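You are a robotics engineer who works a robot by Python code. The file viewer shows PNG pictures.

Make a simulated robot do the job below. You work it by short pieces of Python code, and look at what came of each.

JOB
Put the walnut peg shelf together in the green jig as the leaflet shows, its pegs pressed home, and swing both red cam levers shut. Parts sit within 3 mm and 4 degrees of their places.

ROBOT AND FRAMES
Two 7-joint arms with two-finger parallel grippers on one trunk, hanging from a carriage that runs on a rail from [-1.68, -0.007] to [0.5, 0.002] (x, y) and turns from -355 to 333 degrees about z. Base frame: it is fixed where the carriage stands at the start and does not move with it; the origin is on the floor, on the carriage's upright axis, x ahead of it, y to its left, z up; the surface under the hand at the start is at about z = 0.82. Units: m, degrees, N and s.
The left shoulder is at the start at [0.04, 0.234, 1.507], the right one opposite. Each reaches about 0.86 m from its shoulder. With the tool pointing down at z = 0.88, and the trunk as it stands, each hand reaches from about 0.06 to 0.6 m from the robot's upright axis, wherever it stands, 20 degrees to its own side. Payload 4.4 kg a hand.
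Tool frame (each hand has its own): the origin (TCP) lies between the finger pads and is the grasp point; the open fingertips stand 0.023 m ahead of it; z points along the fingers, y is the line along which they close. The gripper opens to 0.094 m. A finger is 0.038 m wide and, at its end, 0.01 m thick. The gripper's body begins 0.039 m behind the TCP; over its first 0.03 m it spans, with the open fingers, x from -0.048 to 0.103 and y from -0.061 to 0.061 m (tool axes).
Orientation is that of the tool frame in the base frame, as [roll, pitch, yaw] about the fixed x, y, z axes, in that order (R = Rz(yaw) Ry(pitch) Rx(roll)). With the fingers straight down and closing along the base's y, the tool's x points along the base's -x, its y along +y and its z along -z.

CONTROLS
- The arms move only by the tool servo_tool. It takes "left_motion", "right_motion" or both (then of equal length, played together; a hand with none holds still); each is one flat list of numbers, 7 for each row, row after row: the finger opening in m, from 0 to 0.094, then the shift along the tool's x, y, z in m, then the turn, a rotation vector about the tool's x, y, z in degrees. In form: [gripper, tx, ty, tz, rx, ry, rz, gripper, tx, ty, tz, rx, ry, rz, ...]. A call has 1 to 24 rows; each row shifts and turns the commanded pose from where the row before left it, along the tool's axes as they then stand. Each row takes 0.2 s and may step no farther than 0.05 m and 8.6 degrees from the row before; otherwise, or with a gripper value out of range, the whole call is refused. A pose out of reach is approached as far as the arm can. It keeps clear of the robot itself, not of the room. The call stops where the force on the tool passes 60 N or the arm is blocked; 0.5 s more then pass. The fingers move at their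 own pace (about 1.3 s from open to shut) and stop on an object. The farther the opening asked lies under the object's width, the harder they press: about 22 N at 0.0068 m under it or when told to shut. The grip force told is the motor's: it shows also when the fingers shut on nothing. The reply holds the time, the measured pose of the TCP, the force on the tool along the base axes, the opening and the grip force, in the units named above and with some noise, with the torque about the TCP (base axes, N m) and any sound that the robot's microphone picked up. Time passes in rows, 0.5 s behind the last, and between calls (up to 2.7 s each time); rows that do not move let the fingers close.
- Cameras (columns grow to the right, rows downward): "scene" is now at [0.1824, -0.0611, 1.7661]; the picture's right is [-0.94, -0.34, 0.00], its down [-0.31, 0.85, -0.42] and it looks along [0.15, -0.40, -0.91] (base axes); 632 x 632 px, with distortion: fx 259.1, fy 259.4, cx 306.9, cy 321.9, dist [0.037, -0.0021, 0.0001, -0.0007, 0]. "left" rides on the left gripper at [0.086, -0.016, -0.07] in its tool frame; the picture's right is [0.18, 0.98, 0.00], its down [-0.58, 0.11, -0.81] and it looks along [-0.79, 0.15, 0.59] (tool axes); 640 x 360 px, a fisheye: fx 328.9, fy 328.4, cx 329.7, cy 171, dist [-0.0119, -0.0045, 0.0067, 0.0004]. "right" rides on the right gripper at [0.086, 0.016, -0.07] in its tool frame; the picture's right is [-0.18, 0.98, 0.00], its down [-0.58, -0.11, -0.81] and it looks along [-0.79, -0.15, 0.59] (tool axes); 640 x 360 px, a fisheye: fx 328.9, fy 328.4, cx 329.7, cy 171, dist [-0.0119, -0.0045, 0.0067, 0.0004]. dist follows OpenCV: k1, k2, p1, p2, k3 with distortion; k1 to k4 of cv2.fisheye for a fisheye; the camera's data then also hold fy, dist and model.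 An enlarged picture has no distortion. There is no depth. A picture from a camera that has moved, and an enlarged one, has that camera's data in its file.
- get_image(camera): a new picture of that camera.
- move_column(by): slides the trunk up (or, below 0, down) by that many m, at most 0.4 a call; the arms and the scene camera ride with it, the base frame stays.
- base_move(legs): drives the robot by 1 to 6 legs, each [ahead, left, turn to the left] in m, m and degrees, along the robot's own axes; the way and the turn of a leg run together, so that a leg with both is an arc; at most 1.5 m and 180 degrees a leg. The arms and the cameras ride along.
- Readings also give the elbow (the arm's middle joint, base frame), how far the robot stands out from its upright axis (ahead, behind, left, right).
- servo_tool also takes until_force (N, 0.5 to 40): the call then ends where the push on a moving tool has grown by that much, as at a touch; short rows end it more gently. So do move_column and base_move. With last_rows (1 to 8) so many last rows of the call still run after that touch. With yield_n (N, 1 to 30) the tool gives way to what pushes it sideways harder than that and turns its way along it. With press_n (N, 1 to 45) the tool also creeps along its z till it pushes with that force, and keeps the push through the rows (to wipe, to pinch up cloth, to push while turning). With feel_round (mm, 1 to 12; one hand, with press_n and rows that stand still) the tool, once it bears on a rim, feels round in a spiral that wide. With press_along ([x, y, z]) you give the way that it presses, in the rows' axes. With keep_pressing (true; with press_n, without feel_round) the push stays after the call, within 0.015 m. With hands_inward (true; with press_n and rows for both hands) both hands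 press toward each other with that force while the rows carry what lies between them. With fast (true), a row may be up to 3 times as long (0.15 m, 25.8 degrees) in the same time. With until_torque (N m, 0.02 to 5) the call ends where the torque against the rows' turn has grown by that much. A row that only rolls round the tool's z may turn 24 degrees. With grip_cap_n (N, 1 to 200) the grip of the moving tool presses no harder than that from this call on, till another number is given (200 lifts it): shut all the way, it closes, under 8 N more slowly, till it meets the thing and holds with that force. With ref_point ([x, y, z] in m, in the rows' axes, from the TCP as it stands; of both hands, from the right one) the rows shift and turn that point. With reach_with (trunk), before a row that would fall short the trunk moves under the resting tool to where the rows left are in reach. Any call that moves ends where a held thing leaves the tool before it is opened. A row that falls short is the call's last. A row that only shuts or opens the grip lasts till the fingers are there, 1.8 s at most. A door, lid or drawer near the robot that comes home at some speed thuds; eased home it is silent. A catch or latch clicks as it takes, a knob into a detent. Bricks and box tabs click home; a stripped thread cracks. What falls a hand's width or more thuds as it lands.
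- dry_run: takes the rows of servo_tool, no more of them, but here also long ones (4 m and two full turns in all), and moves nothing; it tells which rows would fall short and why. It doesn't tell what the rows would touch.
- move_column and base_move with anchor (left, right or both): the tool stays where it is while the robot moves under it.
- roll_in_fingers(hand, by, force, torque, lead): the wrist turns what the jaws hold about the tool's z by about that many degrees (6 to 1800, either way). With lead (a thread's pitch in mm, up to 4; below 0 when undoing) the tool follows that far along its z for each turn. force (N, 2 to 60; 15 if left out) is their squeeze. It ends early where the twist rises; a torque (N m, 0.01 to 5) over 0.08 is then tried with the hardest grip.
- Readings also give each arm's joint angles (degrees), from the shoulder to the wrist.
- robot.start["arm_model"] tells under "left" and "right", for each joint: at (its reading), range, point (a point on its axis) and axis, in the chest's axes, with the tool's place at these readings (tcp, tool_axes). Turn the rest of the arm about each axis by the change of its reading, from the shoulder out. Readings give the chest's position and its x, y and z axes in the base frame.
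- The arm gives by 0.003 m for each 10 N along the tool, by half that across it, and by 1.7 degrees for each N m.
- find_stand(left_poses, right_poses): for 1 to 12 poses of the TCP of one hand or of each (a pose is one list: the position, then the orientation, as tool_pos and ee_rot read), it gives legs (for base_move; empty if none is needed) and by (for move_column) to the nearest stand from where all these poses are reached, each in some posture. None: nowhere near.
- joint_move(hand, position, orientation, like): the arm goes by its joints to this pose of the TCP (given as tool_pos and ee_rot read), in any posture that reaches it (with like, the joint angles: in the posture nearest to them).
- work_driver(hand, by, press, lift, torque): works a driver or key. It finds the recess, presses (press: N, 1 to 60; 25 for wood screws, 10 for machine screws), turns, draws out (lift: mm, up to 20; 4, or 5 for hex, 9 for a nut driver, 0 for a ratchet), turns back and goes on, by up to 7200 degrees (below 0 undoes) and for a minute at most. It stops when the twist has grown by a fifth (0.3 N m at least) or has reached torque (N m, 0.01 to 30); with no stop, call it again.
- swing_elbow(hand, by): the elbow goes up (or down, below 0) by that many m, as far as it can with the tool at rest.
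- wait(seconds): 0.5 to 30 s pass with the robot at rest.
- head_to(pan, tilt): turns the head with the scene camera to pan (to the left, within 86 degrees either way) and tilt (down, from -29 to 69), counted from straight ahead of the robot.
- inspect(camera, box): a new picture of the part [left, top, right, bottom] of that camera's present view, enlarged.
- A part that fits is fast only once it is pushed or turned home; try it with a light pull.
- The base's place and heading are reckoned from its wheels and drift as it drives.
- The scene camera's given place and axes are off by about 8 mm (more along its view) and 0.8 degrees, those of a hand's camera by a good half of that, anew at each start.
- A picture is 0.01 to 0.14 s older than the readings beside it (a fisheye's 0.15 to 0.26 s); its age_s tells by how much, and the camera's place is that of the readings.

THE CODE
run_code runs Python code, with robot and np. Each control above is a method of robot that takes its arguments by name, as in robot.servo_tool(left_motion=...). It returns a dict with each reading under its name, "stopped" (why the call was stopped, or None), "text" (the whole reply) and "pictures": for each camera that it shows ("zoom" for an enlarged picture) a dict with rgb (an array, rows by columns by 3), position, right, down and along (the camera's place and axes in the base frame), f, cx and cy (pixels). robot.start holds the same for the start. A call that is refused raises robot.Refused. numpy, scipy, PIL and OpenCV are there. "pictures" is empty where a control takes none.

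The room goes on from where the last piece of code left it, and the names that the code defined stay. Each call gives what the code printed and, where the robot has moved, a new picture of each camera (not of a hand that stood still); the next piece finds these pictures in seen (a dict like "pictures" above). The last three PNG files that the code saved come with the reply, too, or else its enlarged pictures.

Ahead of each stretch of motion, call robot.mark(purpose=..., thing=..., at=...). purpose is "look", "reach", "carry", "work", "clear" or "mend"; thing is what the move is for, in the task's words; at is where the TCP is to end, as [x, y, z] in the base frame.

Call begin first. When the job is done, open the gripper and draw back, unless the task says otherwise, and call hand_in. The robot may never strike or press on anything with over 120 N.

Request:
begin()

```text
The code runs in /workdir/runs/start0.
time: 0.0
left_tool_pos: [0.4461, -0.0557, 1.1553]
left_ee_rot: [180.0, 0.0, -180.0]
left_force: [0.1, -0.3, 0.1]
left_ft_torque: [-0.03, 0.0, 0.02]
left_width: 0.0939
left_finger_force: 0.1
left_joint angles: [36.1, -0.6, -52.8, 91.9, 30.3, -112.9, 59.8]
left_elbow: [0.2758, 0.2062, 1.2143]
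right_tool_pos: [0.3316, -0.3433, 1.1079]
right_ee_rot: [-180.0, -0.1, -179.9]
right_force: [0.6, 0.3, -0.3]
right_ft_torque: [-0.01, -0.01, -0.04]
right_width: 0.0943
right_finger_force: 0.1
right_joint angles: [-7.5, 38.5, -6.5, 123.2, 38.3, -105.1, 25.5]
right_elbow: [0.0318, -0.4667, 1.211]
trunk travel left (down, up): [-0.644, 0.126]
robot x, y, heading: [-0.0026, -0.0043, -0.1]
stands out: [0.498, 0.094, 0.303, 0.545]
chest position: [0.0009, -0.0005, 1.5066]
chest axes: [[1.0, 0.0, 0.0], [0.0, 1.0, 0.0], [0.0, 0.0, 1.0]]
head pan, tilt: [-69.8, 65.1]
at 0 s; pictures: scene, right, left
```

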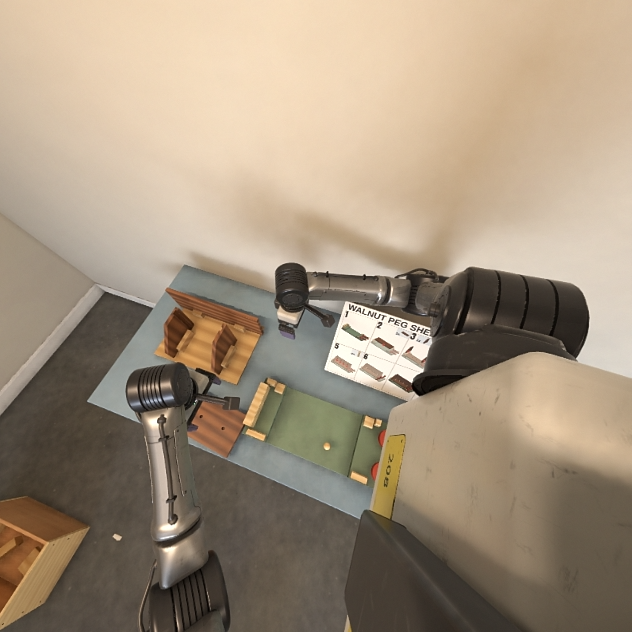

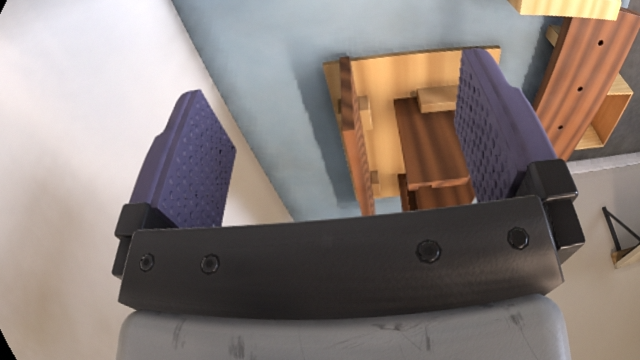

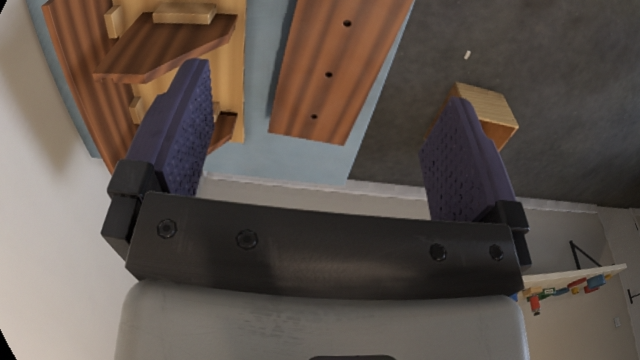

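```python
print(robot.start.keys())
print(robot.start['text'])
print(robot.start['arm_model'])
from PIL import Image
p=robot.start['pictures']['scene']
print({k:v for k,v in p.items() if k!='rgb'})
a=robot.inspect(camera='scene',box=[320,290,440,410])
b=robot.inspect(camera='scene',box=[230,360,400,510])
c=robot.inspect(camera='scene',box=[130,270,300,470])
for n,x in zip('abc',(a,b,c)):
    z=x['pictures']['zoom']
    print({k:v for k,v in z.items() if k!='rgb'}, z['rgb'].shape)
    Image.fromarray(z['rgb']).save(n+'.png')
```

```text
dict_keys(['stopped', 'text', 'time', 'left_tool_pos', 'left_ee_rot', 'left_force', 'left_ft_torque', 'left_width', 'left_finger_force', 'left_joint angles', 'left_elbow', 'right_tool_pos', 'right_ee_rot', 'right_force', 'right_ft_torque', 'right_width', 'right_finger_force', 'right_joint angles', 'right_elbow', 'trunk travel left (down, up)', 'robot x, y, heading', 'stands out', 'chest position', 'chest axes', 'head pan, tilt', 'pictures', 'arm_model'])
time: 0.0
left_tool_pos: [0.4461, -0.0557, 1.1553]
left_ee_rot: [180.0, 0.0, -180.0]
left_force: [0.1, -0.3, 0.1]
left_ft_torque: [-0.03, 0.0, 0.02]
left_width: 0.0939
left_finger_force: 0.1
left_joint angles: [36.1, -0.6, -52.8, 91.9, 30.3, -112.9, 59.8]
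left_elbow: [0.2758, 0.2062, 1.2143]
right_tool_pos: [0.3316, -0.3433, 1.1079]
right_ee_rot: [-180.0, -0.1, -179.9]
right_force: [0.6, 0.3, -0.3]
right_ft_torque: [-0.01, -0.01, -0.04]
right_width: 0.0943
right_finger_force: 0.1
right_joint angles: [-7.5, 38.5, -6.5, 123.2, 38.3, -105.1, 25.5]
right_elbow: [0.0318, -0.4667, 1.211]
trunk travel left (down, up): [-0.644, 0.126]
robot x, y, heading: [-0.0026, -0.0043, -0.1]
stands out: [0.498, 0.094, 0.303, 0.545]
chest position: [0.0009, -0.0005, 1.5066]
chest axes: [[1.0, 0.0, 0.0], [0.0, 1.0, 0.0], [0.0, 0.0, 1.0]]
head pan, tilt: [-69.8, 65.1]
{'left': {'at': [36.08, -0.62, -52.82, 91.92, 30.26, -112.94, 59.8], 'range': [[-66.0, 170.0], [-23.0, 147.0], [-147.0, 147.0], [2.0, 144.0], [-164.0, 164.0], [-115.0, 115.0], [-172.0, 172.0]], 'point': [[0.04, 0.1614, 0.0], [0.04, 0.2343, 0.0], [0.1062, 0.2331, -0.0908], [0.2757, 0.2054, -0.2913], [0.3428, 0.1213, -0.2756], [0.4454, -0.0548, -0.1893], [0.4454, -0.0548, -0.2443]], 'axis': [[0.0, -1.0, 0.0], [0.8082, 0.0, 0.589], [-0.5889, 0.0107, 0.8081], [-0.6477, -0.6043, -0.464], [-0.4634, 0.7959, -0.3897], [-0.8642, -0.5031, 0.0], [0.0, 0.0, 1.0]], 'slides': [False, False, False, False, False, False, False], 'tcp': [0.4454, -0.0548, -0.3513], 'tool_axes': [[-1.0, -0.0001, 0.0], [-0.0001, 1.0, 0.0], [0.0, 0.0, -1.0]]}, 'right': {'at': [-7.46, 38.47, -6.47, 123.24, 38.29, -105.06, 25.45], 'range': [[-66.0, 170.0], [-23.0, 147.0], [-147.0, 147.0], [2.0, 144.0], [-164.0, 164.0], [-115.0, 115.0], [-172.0, 172.0]], 'point': [[0.04, -0.1614, 0.0], [0.04, -0.2344, 0.0], [0.0286, -0.3042, -0.0872], [0.0324, -0.4645, -0.2969], [0.1374, -0.4361, -0.2936], [0.3304, -0.3443, -0.2362], [0.3304, -0.3443, -0.2912]], 'axis': [[0.0, -1.0, 0.0], [-0.9915, 0.0, 0.1298], [-0.1017, -0.622, -0.7764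], [0.192, -0.778, 0.5982], [0.8721, 0.4148, 0.2596], [0.4295, -0.9031, -0.0002], [-0.0004, 0.0, -1.0]], 'slides': [False, False, False, False, False, False, False], 'tcp': [0.3303, -0.3443, -0.3982], 'tool_axes': [[-1.0, 0.0003, 0.0004], [0.0003, 1.0, 0.0], [-0.0004, 0.0, -1.0]]}}
{'position': array([ 0.1824, -0.0611,  1.7661]), 'right': array([-0.9387, -0.3447,  0.    ]), 'down': array([-0.3125,  0.8511, -0.4218]), 'along': array([ 0.1454, -0.3959, -0.9067]), 'f': 259.1, 'cx': 306.9, 'cy': 321.9, 'fy': 259.4, 'dist': array([ 0.037 , -0.0021,  0.0001, -0.0007,  0.    ]), 'model': 'radial', 'age_s': 0.099}
{'position': array([ 0.1824, -0.0611,  1.7661]), 'right': array([-0.9387, -0.3447,  0.    ]), 'down': array([-0.3125,  0.8511, -0.4218]), 'along': array([ 0.1454, -0.3959, -0.9067]), 'f': 1371.2, 'cx': -67.8, 'cy': 168.3, 'age_s': 0.099} (632, 632, 3)
{'position': array([ 0.1824, -0.0611,  1.7661]), 'right': array([-0.9387, -0.3447,  0.    ]), 'down': array([-0.3125,  0.8511, -0.4218]), 'along': array([ 0.1454, -0.3959, -0.9067]), 'f': 967.8, 'cx': 285.7, 'cy': -99.3, 'age_s': 0.099} (632, 632, 3)
{'position': array([ 0.1824, -0.0611,  1.7661]), 'right': array([-0.9387, -0.3447,  0.    ]), 'down': array([-0.3125,  0.8511, -0.4218]), 'along': array([ 0.1454, -0.3959, -0.9067]), 'f': 827.3, 'cx': 603.8, 'cy': 165.2, 'age_s': 0.099} (632, 632, 3)
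at 0 s; pictures: a.png, b.png, c.png
```

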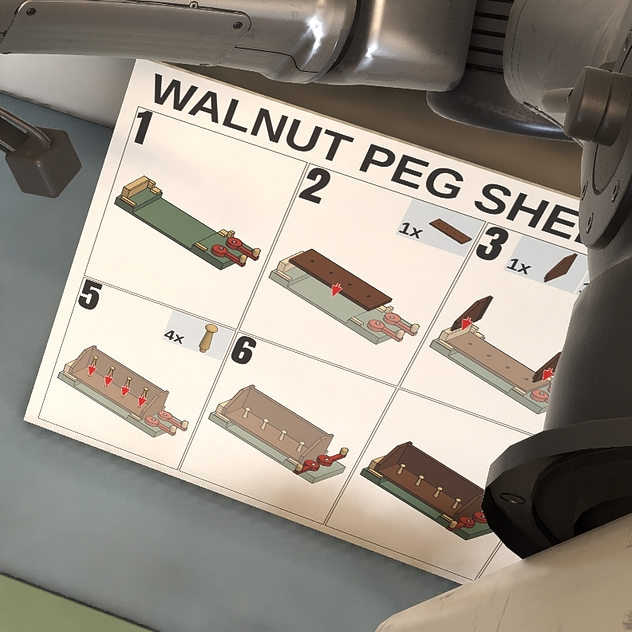

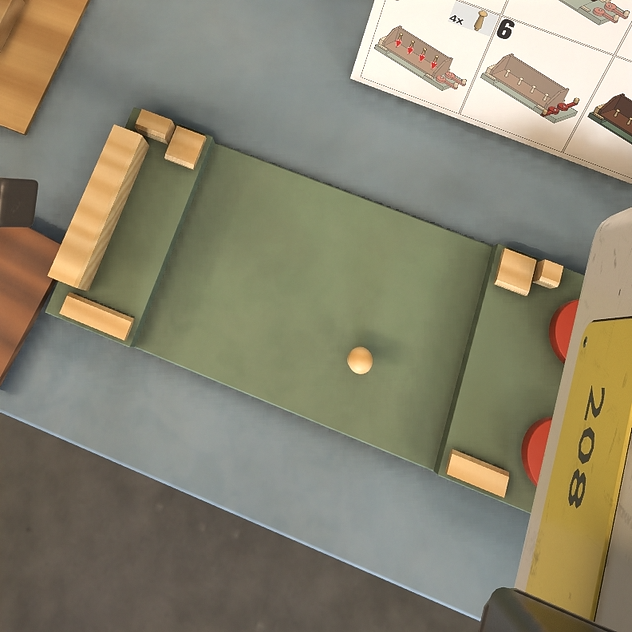

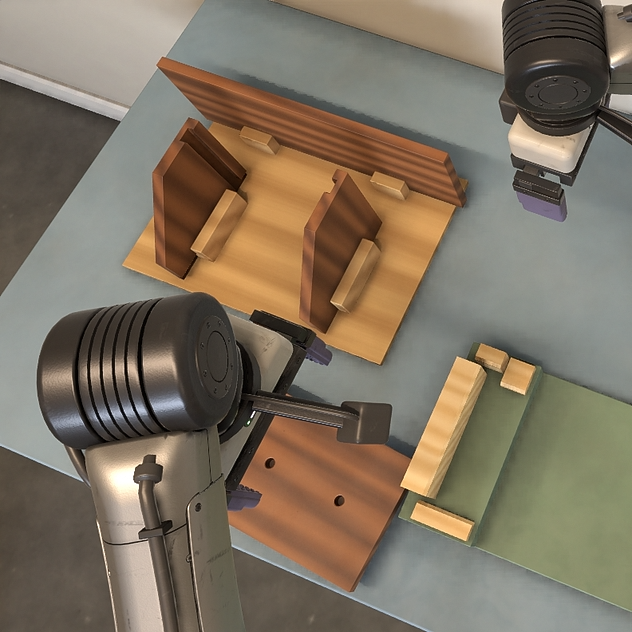

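```python
def Z(box,name,cam='scene',up=None):
    x=robot.inspect(camera=cam,box=box)
    z=x['pictures']['zoom']
    im=Image.fromarray(z['rgb'])
    if up: im=im.resize((int(im.width*up),int(im.height*up)),Image.LANCZOS)
    im.save(name+'.png')
    return z
a=Z([336,308,376,348],'a',up=1.5)
b=Z([366,318,412,364],'b',up=1.5)
c=Z([396,328,442,374],'c',up=1.5)
```

```text
at 0 s; pictures: a.png, b.png, c.png
```

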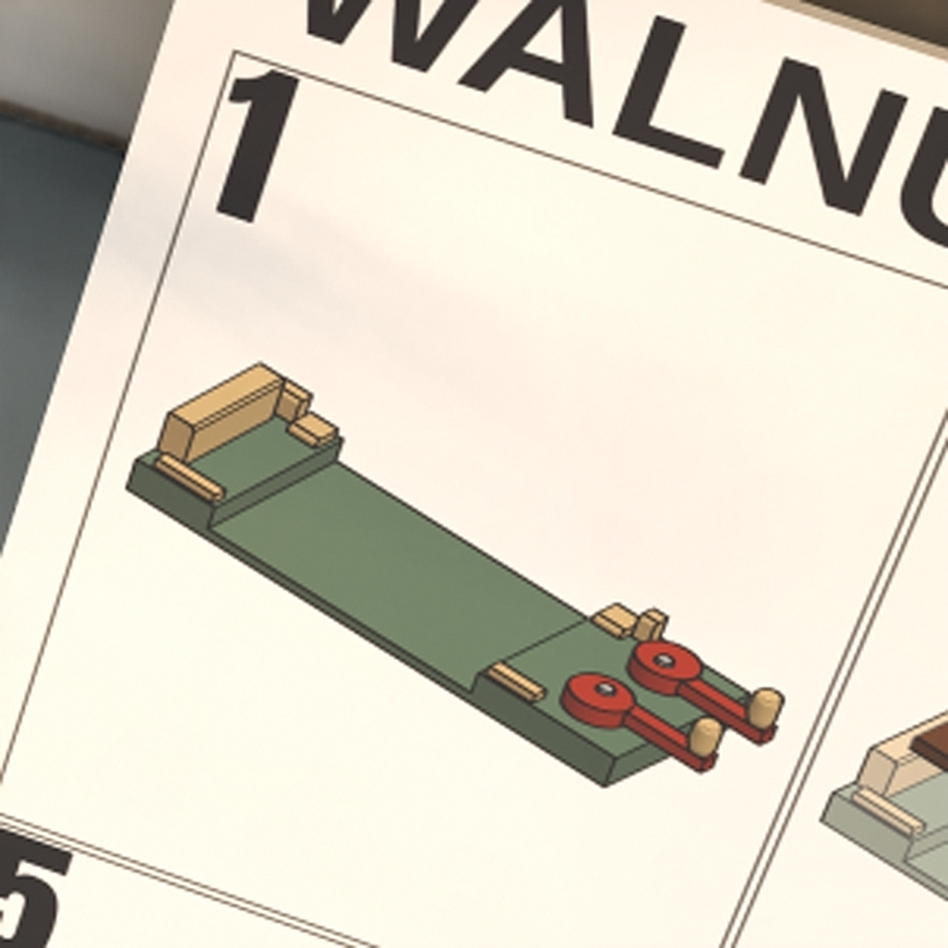

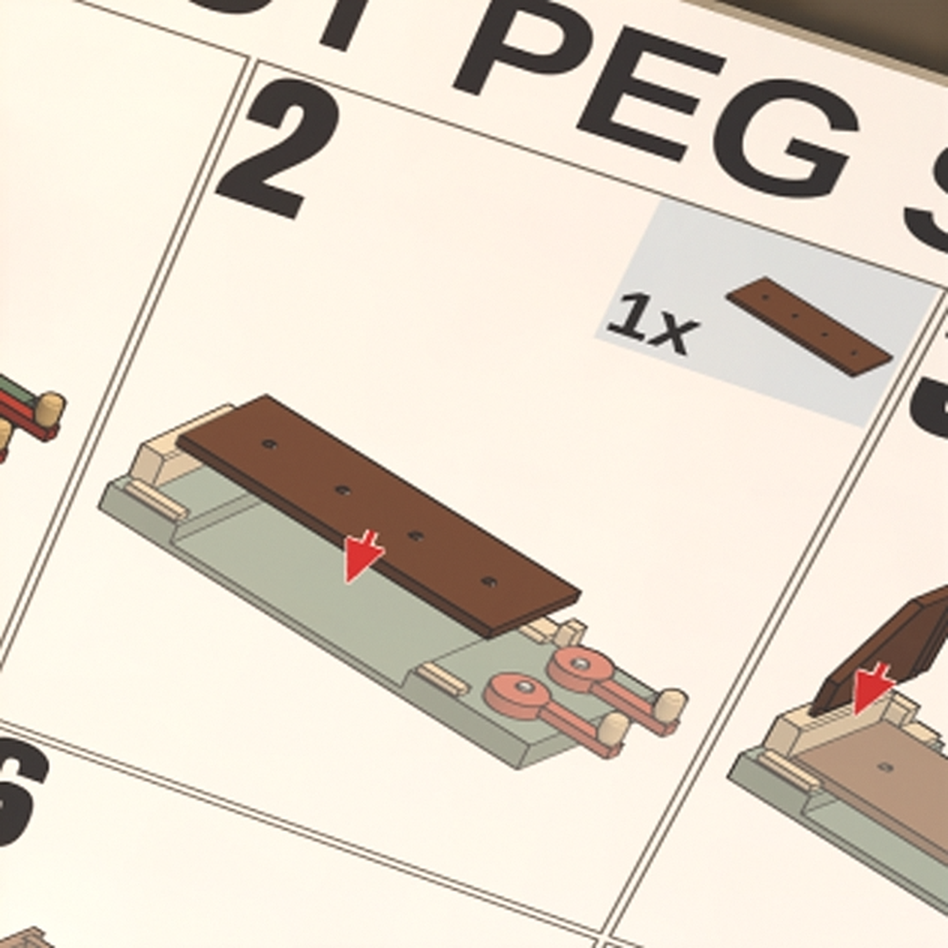

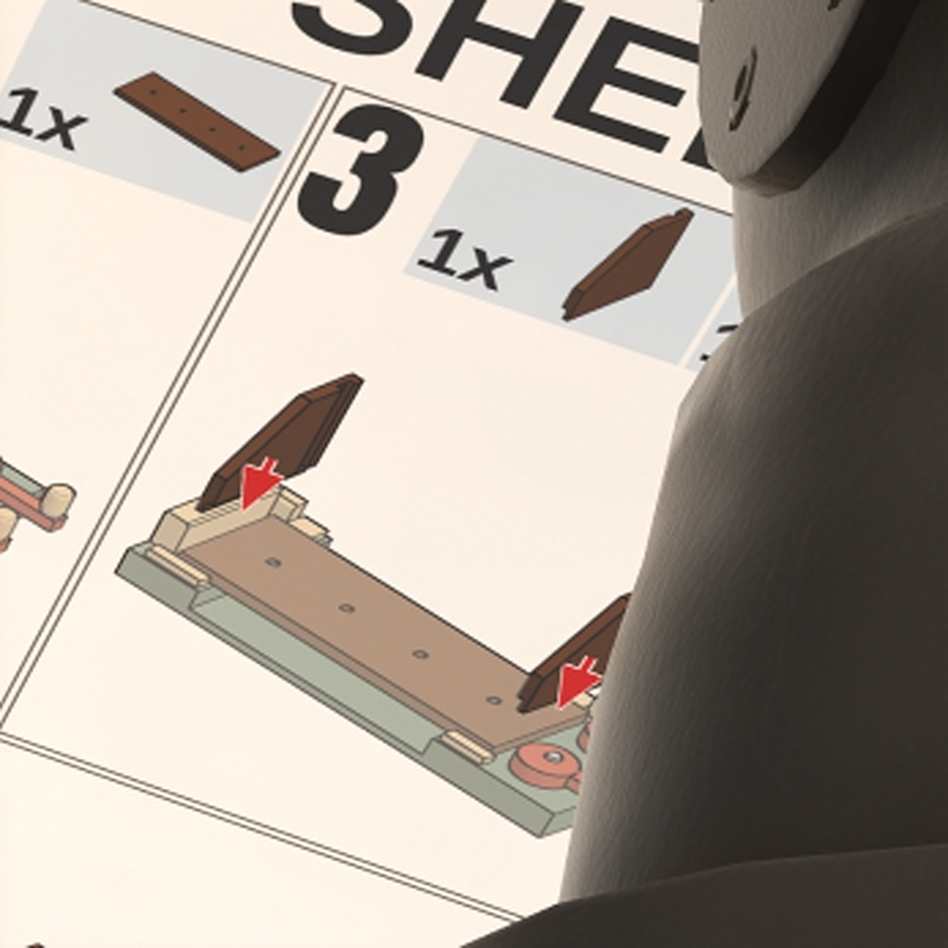

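```python
a=Z([326,340,370,384],'a',up=1.5)
b=Z([354,348,396,390],'b',up=1.5)
c=Z([384,362,424,402],'c',up=1.5)
```

```text
at 0 s; pictures: a.png, b.png, c.png
```

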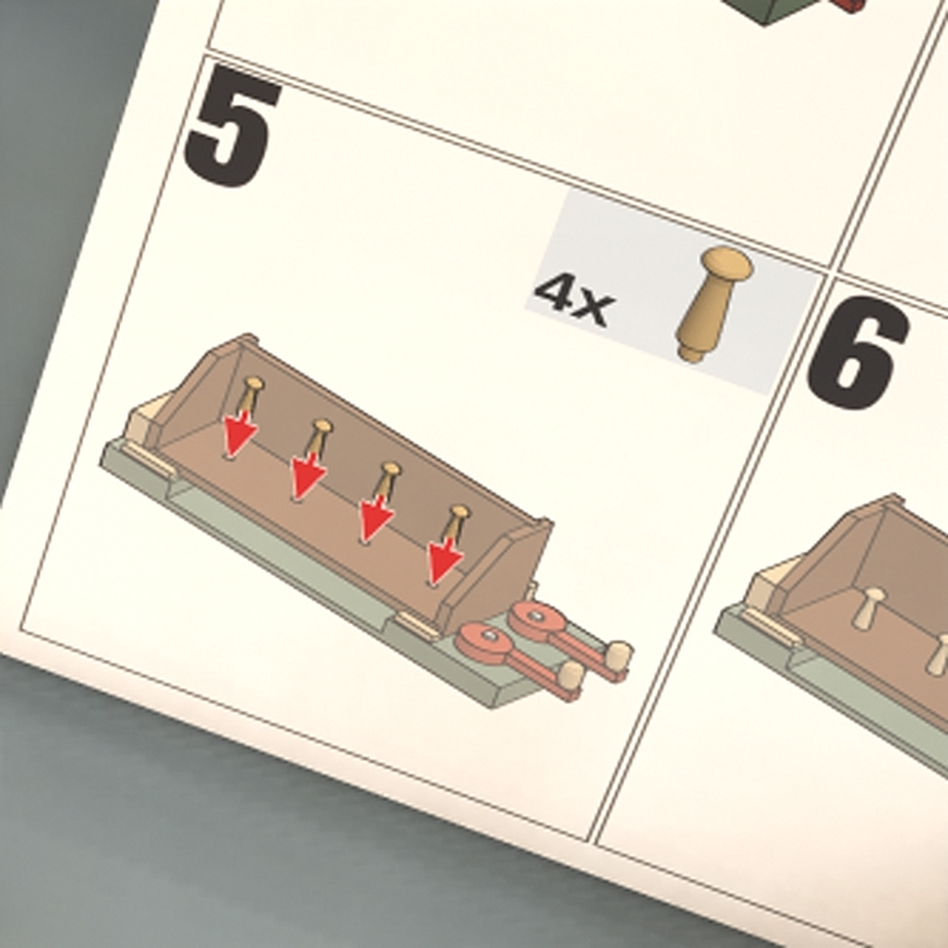

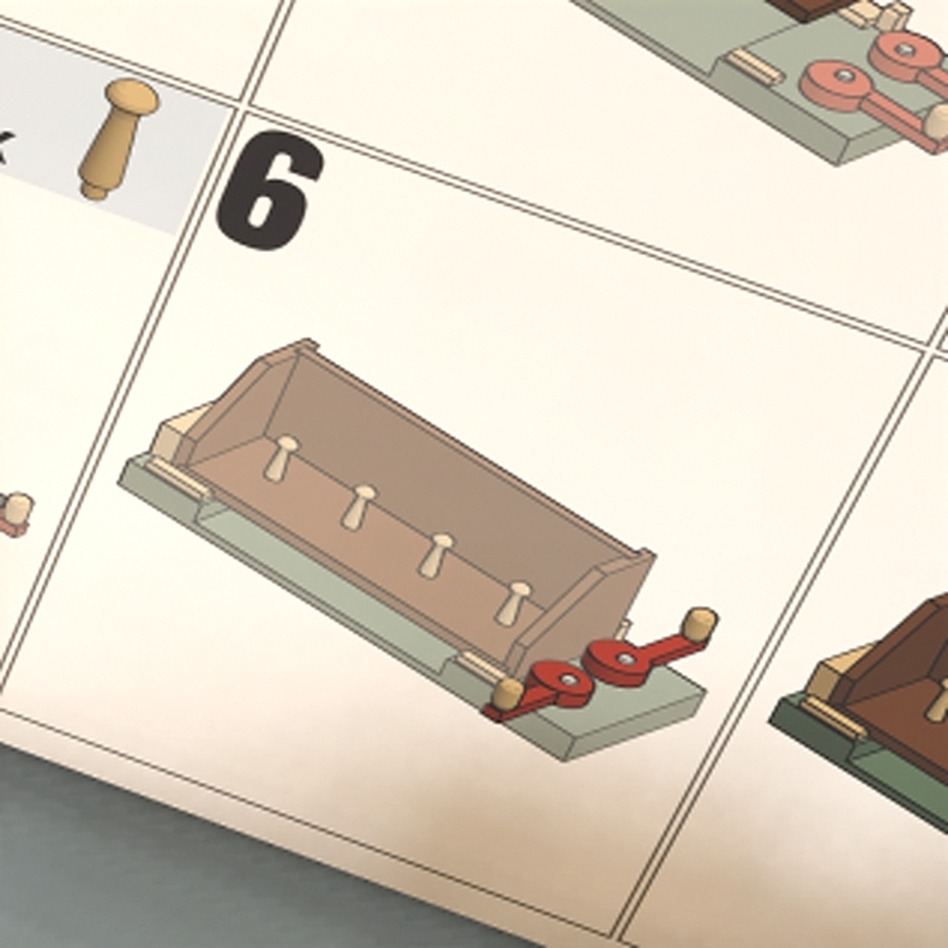

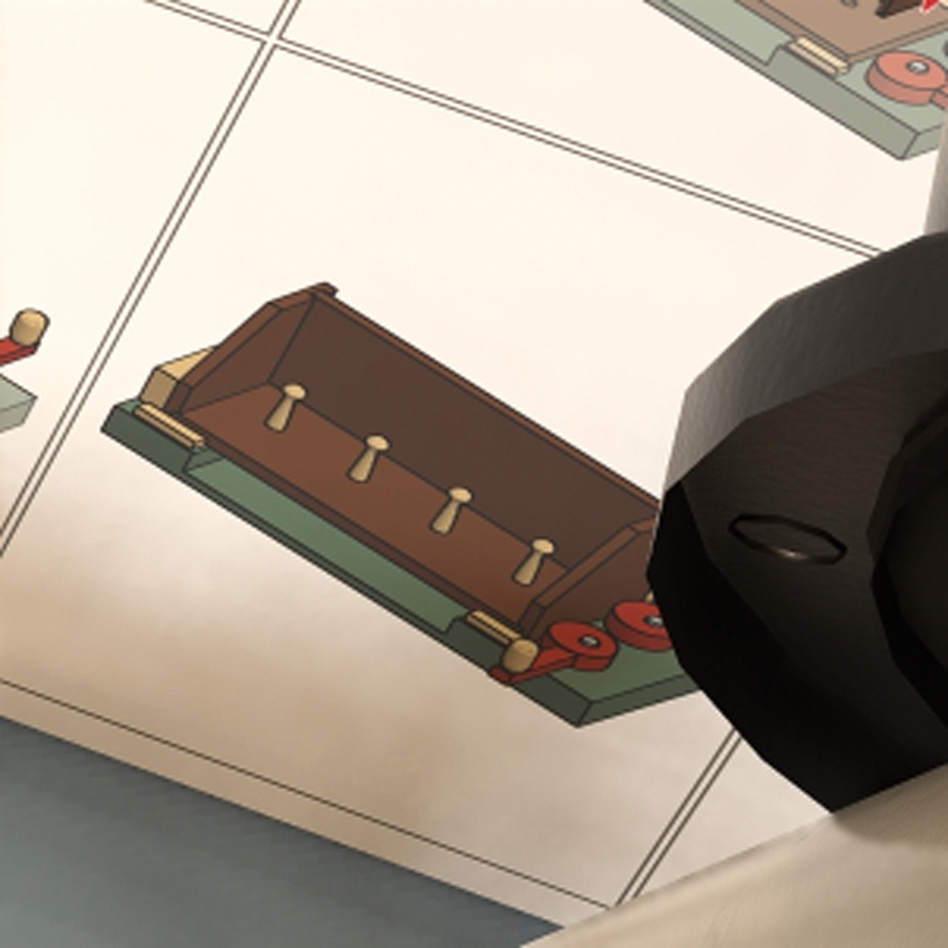

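```python
import cv2
from scipy.spatial.transform import Rotation as Rot
def ray(p,u,v):
    f=p['f']; fy=p.get('fy',f)
    K=np.array([[f,0,p['cx']],[0,fy,p['cy']],[0,0,1.]])
    pt=np.array([[[u,v]]],float)
    m=p.get('model')
    if m is None: x,y=(u-p['cx'])/f,(v-p['cy'])/fy
    elif m=='radial': x,y=cv2.undistortPoints(pt,K,np.array(p['dist']))[0,0]
    else: x,y=cv2.fisheye.undistortPoints(pt,K,np.array(p['dist']))[0,0]
    d=x*np.array(p['right'])+y*np.array(p['down'])+np.array(p['along'])
    return np.array(p['position']),d/np.linalg.norm(d)
def atz(p,u,v,z):
    o,d=ray(p,u,v); return o+d*(z-o[2])/d[2]
def proj(p,P):
    P=np.atleast_2d(np.array(P,float)); q=P-np.array(p['position'])
    c=np.stack([q@np.array(p['right']),q@np.array(p['down']),q@np.array(p['along'])],1)
    f=p['f']; fy=p.get('fy',f)
    K=np.array([[f,0,p['cx']],[0,fy,p['cy']],[0,0,1.]])
    m=p.get('model')
    if m is None: return np.stack([c[:,0]/c[:,2]*f+p['cx'],c[:,1]/c[:,2]*fy+p['cy']],1)
    if m=='radial': return cv2.projectPoints(c,np.zeros(3),np.zeros(3),K,np.array(p['dist']))[0][:,0]
    return cv2.fisheye.projectPoints(c[None],np.zeros(3),np.zeros(3),K,np.array(p['dist']))[0][0]
np.set_printoptions(precision=4,suppress=True,linewidth=160)
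S0=robot.start['pictures']['scene']; L0=robot.start['pictures']['left']; R0=robot.start['pictures']['right']
for n,(u,v) in dict(tabA=(184,264),tabB=(87,401),tabC=(359,518),jigA=(243,435),jigB=(267,378),peg=(326,446),leafA=(325,369),leafB=(346,301),rackA=(153,354),rackB=(237,384),boardc=(227,456),cam=(380,440)).items():
    print(n,atz(S0,u,v,0.82))
print({k:v for k,v in L0.items() if k!='rgb'})
a=Z([306,426,346,466],'a')
b=Z([236,372,306,446],'b',up=1.5)
c=Z([148,280,268,390],'c',up=1.5)
z0_peg,z0_jigL,z0_rack=a,b,c
```

```text
tabA [ 0.9441 -0.5521  0.82  ]
tabB [0.9407 0.0679 0.82  ]
tabC [-0.0281  0.0679  0.82  ]
jigA [ 0.3906 -0.0126  0.82  ]
jigB [ 0.393  -0.2123  0.82  ]
peg [ 0.1212 -0.076   0.82  ]
leafA [ 0.2047 -0.3167  0.82  ]
leafB [ 0.2138 -0.6209  0.82  ]
rackA [ 0.8311 -0.1501  0.82  ]
rackB [ 0.4857 -0.1557  0.82  ]
boardc [0.4113 0.0596 0.82  ]
cam [-0.04   -0.1548  0.82  ]
{'position': array([ 0.3585, -0.0716,  1.2247]), 'right': array([-0.1838,  0.983 ,  0.0004]), 'down': array([0.5825, 0.1086, 0.8056]), 'along': array([ 0.7918,  0.1483, -0.5925]), 'f': 328.9, 'cx': 329.7, 'cy': 171.0, 'fy': 328.4, 'dist': array([-0.0119, -0.0045,  0.0067,  0.0004]), 'model': 'fisheye', 'age_s': 0.18}
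at 0 s; pictures: a.png, b.png, c.png
```

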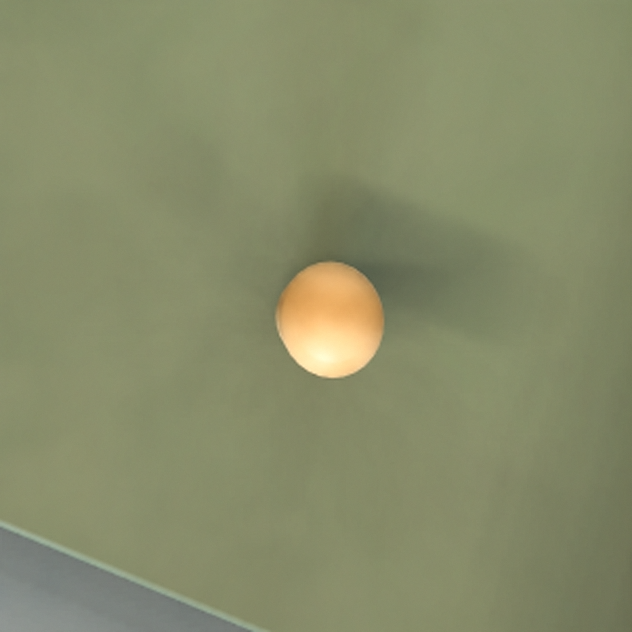

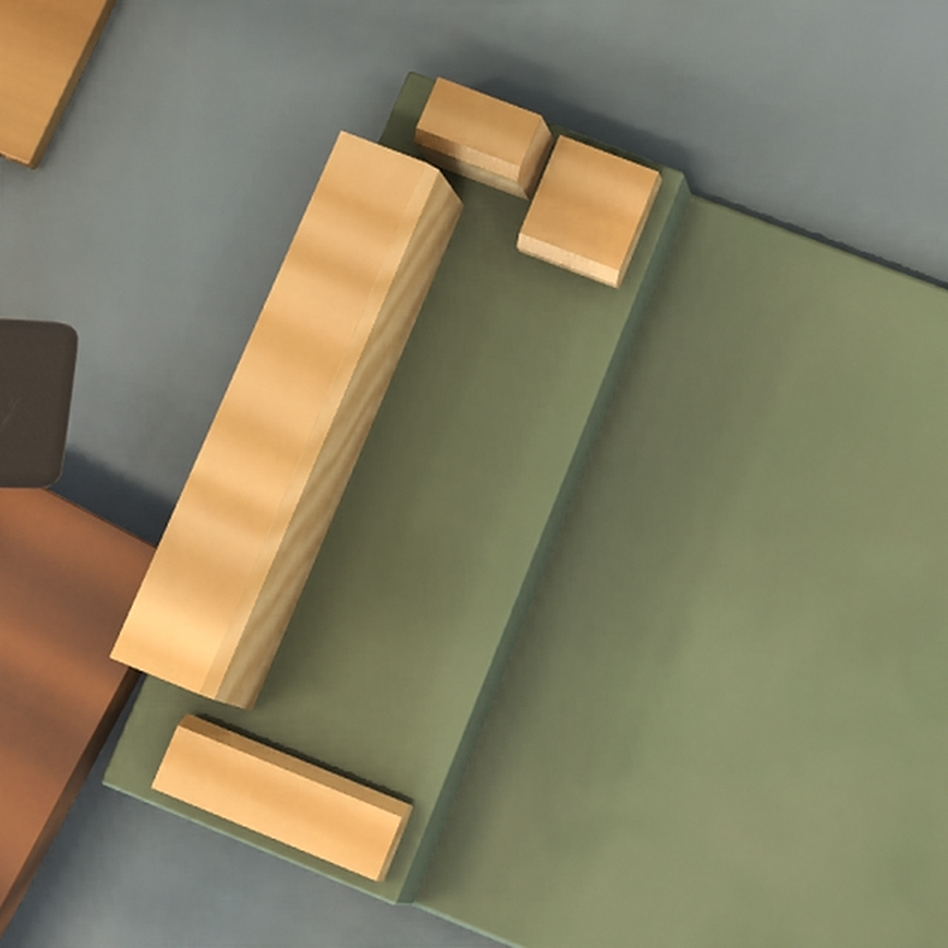

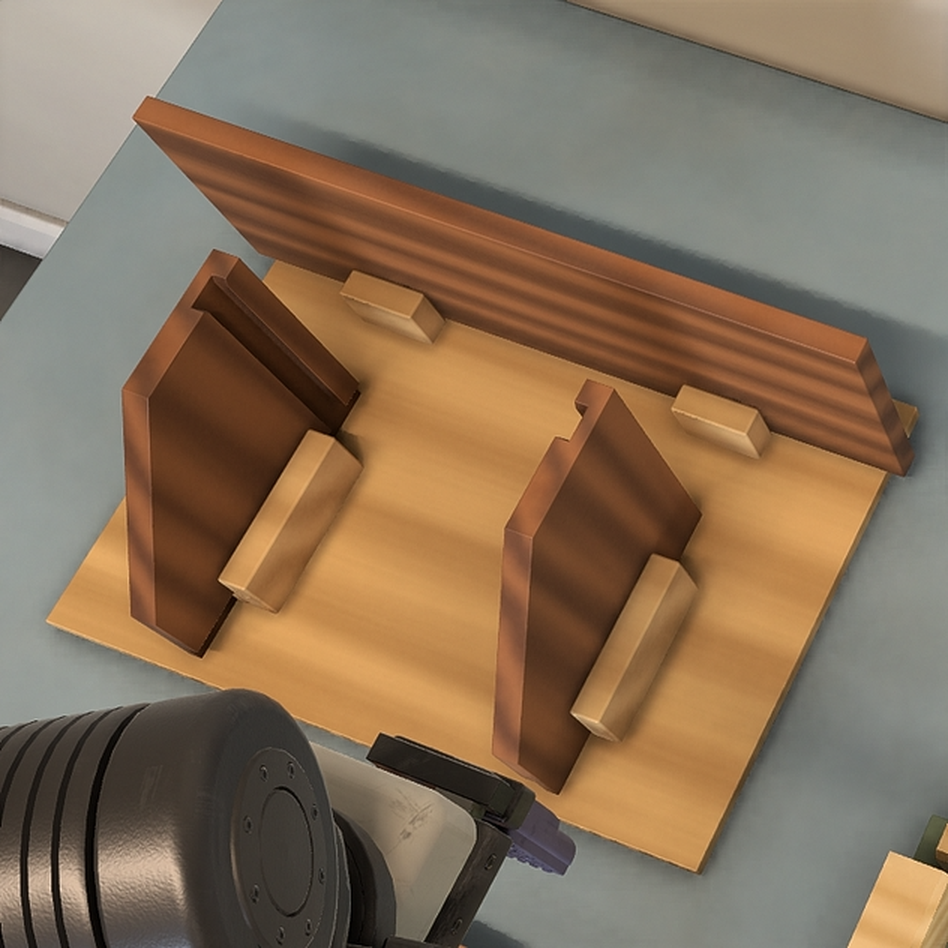

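```python
for n,(u,v) in dict(railinL=(195,715),railinR=(412,803),blkL=(517,247),blkR=(617,287),post=(418,153),post2=(525,197),fenceF=(250,708),fenceB=(461,207),jigFL=(104,782),jigFR=(397,903),jigBR=(683,173),jigBL=(408,72)).items():
    print(n,atz(z0_jigL,u/1.5,v/1.5,0.85))
a=Z([180,390,256,466],'a',up=1.5); z0_board=a
b=Z([240,0,440,170],'b',cam='left',up=1.5); zl0_board=b
c=Z([500,0,640,170],'c',cam='right',up=1.5); zr0_board=c
for z in (a,b,c): print({k:v for k,v in z.items() if k!='rgb'}, z['rgb'].shape)
```

```text
railinL [ 0.3747 -0.0399  0.85  ]
railinR [ 0.3148 -0.0401  0.85  ]
blkL [ 0.344 -0.175  0.85 ]
blkR [ 0.3149 -0.1746  0.85  ]
post [ 0.3791 -0.1888  0.85  ]
post2 [ 0.3472 -0.1879  0.85  ]
fenceF [ 0.3623 -0.0462  0.85  ]
fenceB [ 0.3623 -0.1795  0.85  ]
jigFL [ 0.3894 -0.0179  0.85  ]
jigFR [ 0.3091 -0.018   0.85  ]
jigBR [ 0.3097 -0.2085  0.85  ]
jigBL [ 0.3906 -0.208   0.85  ]
{'position': array([ 0.1824, -0.0611,  1.7661]), 'right': array([-0.9387, -0.3447,  0.    ]), 'down': array([-0.3125,  0.8511, -0.4218]), 'along': array([ 0.1454, -0.3959, -0.9067]), 'f': 2178.1, 'cx': 1053.7, 'cy': -563.9, 'age_s': 0.099} (632, 632, 3)
{'position': array([ 0.3585, -0.0716,  1.2247]), 'right': array([-0.1838,  0.983 ,  0.0004]), 'down': array([0.5825, 0.1086, 0.8056]), 'along': array([ 0.7918,  0.1483, -0.5925]), 'f': 914.7, 'cx': 284.3, 'cy': 597.1, 'age_s': 0.18} (640, 640, 3)
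{'position': array([ 0.2442, -0.3283,  1.1776]), 'right': array([ 0.1828,  0.9832, -0.0002]), 'down': array([ 0.5824, -0.1081,  0.8057]), 'along': array([ 0.7921, -0.1474, -0.5923]), 'f': 585.2, 'cx': -334.8, 'cy': 589.8, 'age_s': 0.216} (640, 640, 3)
at 0 s; pictures: a.png, b.png, c.png
```

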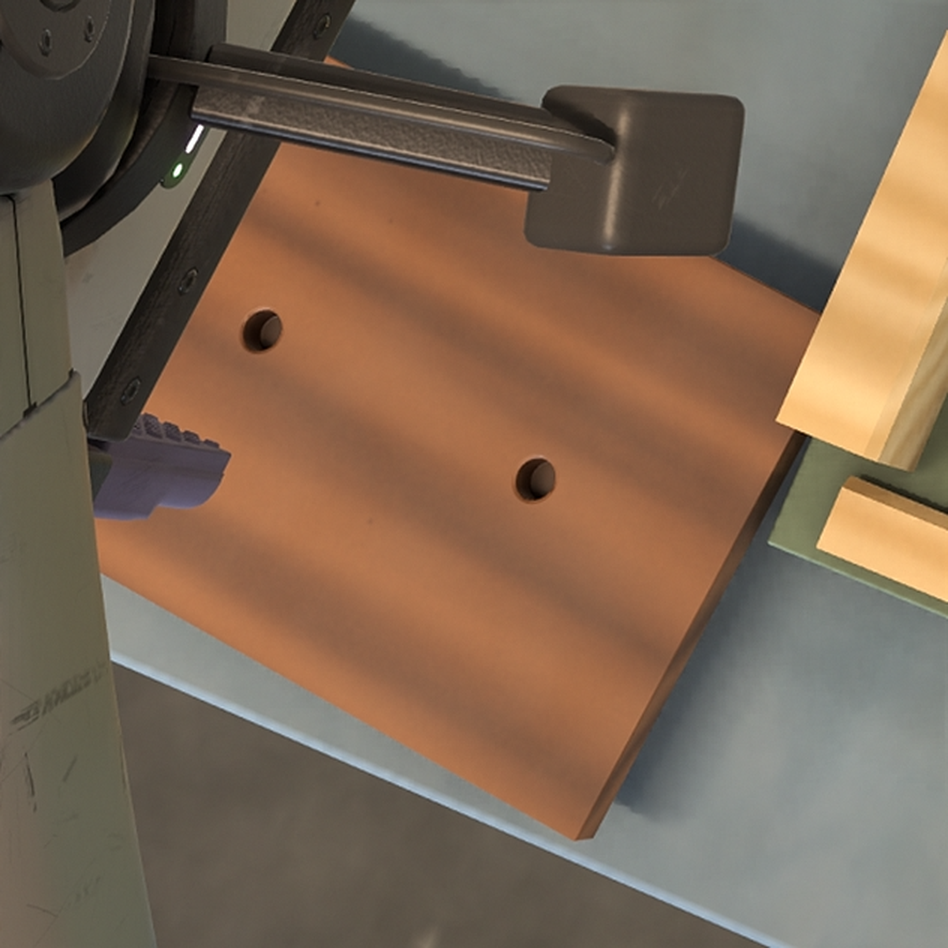

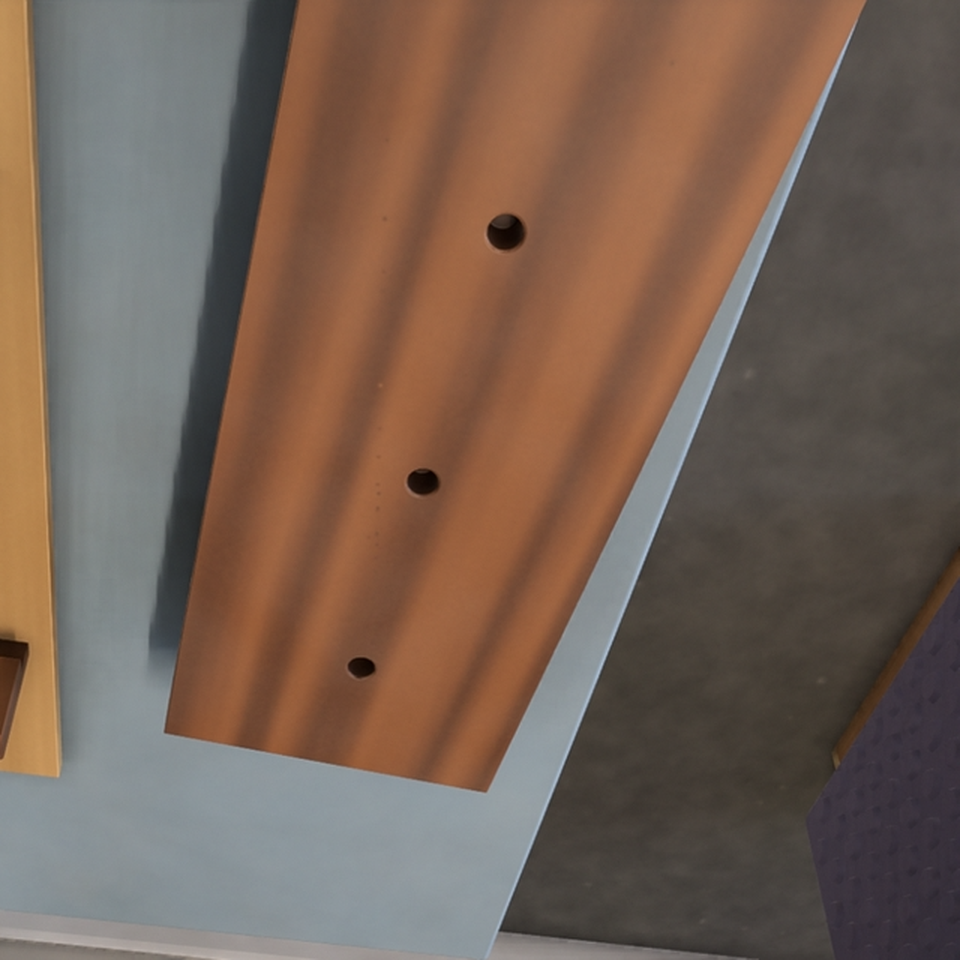

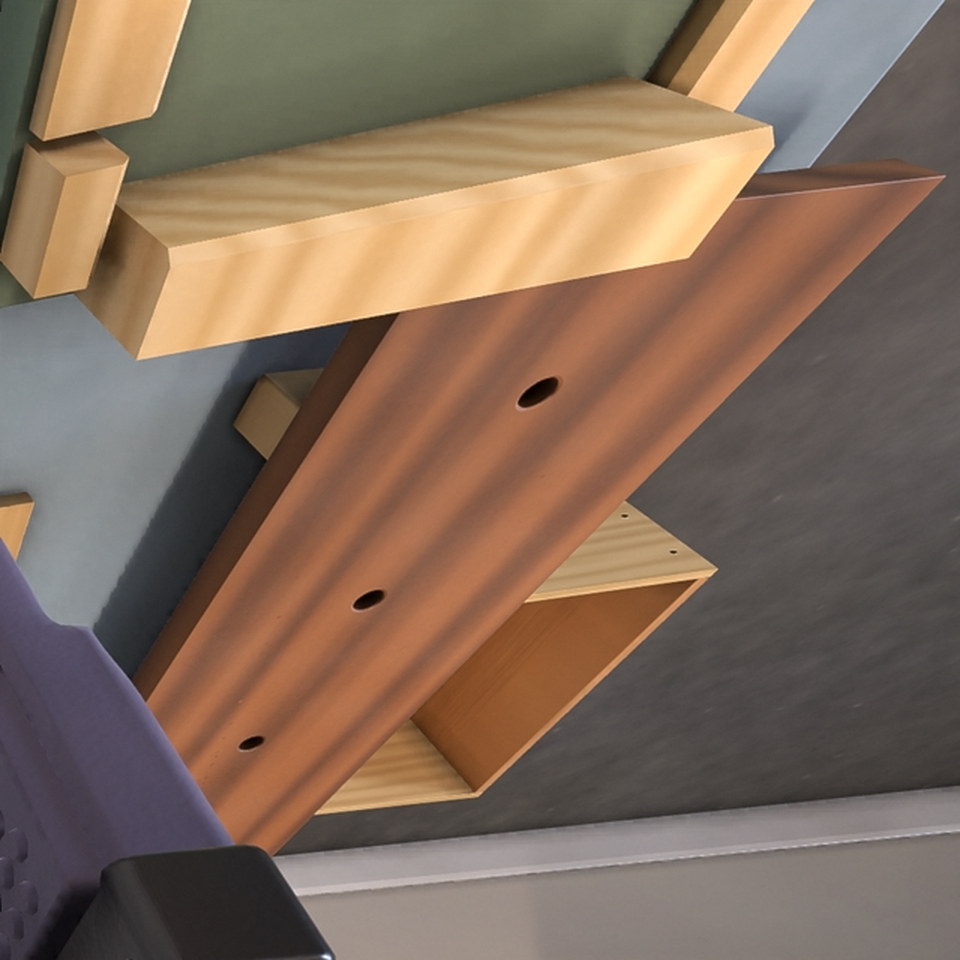

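```python
def tri(*obs):
    A=np.zeros((3,3)); b=np.zeros(3); rs=[]
    for p,u,v in obs:
        o,d=ray(p,u,v); M=np.eye(3)-np.outer(d,d); A+=M; b+=M@o; rs.append((o,d))
    X=np.linalg.solve(A,b)
    return X,np.array([np.linalg.norm(np.cross(X-o,d)) for o,d in rs])
def s(p,u,v,k=1.5): return (p,(u+.5)/k-.5,(v+.5)/k-.5)
print('hole1',tri(s(z0_board,534,479),s(zr0_board,539,392)))
print('hole2',tri(s(z0_board,261,330),s(zr0_board,369,600),s(zl0_board,505,232)))
print('hole2 LR',tri(s(zr0_board,369,600),s(zl0_board,505,232)))
print('hole3',tri(s(zr0_board,251,743),s(zl0_board,423,482)))
print('corner',tri(s(z0_board,577,840),s(zr0_board,945,177)))
print('cornerlow',tri(s(z0_board,593,838),s(zr0_board,895,160)))
print('fence top outer front',tri(s(z0_jigL,110,656),s(zr0_board,690,257)))
print('fence top outer rear',tri(s(z0_jigL,341,131),s(zr0_board,138,359)))
print('fence bottom inner front',tri(s(z0_jigL,250,708),s(zr0_board,632,79)))
print('fence bottom inner rear',tri(s(z0_jigL,461,207),s(zr0_board,100,187)))
for z in (0.85,0.86,0.87):
  print(z,[atz(*s(zl0_board,*q),z) for q in ((164,733),(486,792),(505,232),(423,482),(360,667))])
a=Z([300,20,520,240],'a',cam='right',up=1.5); zr0_rack=a
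b=Z([30,0,270,200],'b',cam='left',up=1.5); zl0_rack=b
```

```text
hole1 (array([ 0.4464, -0.0111,  0.8703]), array([0.0016, 0.0016]))
hole2 (array([ 0.5323, -0.0174,  0.8705]), array([0.002 , 0.0049, 0.0056]))
hole2 LR (array([ 0.5353, -0.0146,  0.8671]), array([0.005, 0.005]))
hole3 (array([ 0.6169, -0.0219,  0.8677]), array([0.0045, 0.0045]))
corner (array([0.3991, 0.0578, 0.8702]), array([0.0005, 0.0005]))
cornerlow (array([0.3992, 0.0581, 0.855 ]), array([0.0006, 0.0006]))
fence top outer front (array([ 0.3843, -0.046 ,  0.9168]), array([0.0009, 0.0009]))
fence top outer rear (array([ 0.3833, -0.1769,  0.9205]), array([0.0012, 0.0012]))
fence bottom inner front (array([ 0.3582, -0.0465,  0.8704]), array([0.0002, 0.0002]))
fence bottom inner rear (array([ 0.3575, -0.1765,  0.872 ]), array([0.0007, 0.0007]))
0.85 [array([ 0.7711, -0.1003,  0.85  ]), array([0.7827, 0.0331, 0.85  ]), array([ 0.549 , -0.0137,  0.85  ]), array([ 0.635, -0.021,  0.85 ]), array([ 0.7212, -0.0291,  0.85  ])]
0.86 [array([ 0.7601, -0.0996,  0.86  ]), array([0.7713, 0.0303, 0.86  ]), array([ 0.5439, -0.0152,  0.86  ]), array([ 0.6276, -0.0223,  0.86  ]), array([ 0.7115, -0.0303,  0.86  ])]
0.87 [array([ 0.7491, -0.0988,  0.87  ]), array([0.76  , 0.0275, 0.87  ]), array([ 0.5389, -0.0168,  0.87  ]), array([ 0.6203, -0.0237,  0.87  ]), array([ 0.7018, -0.0314,  0.87  ])]
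at 0 s; pictures: a.png, b.png
```

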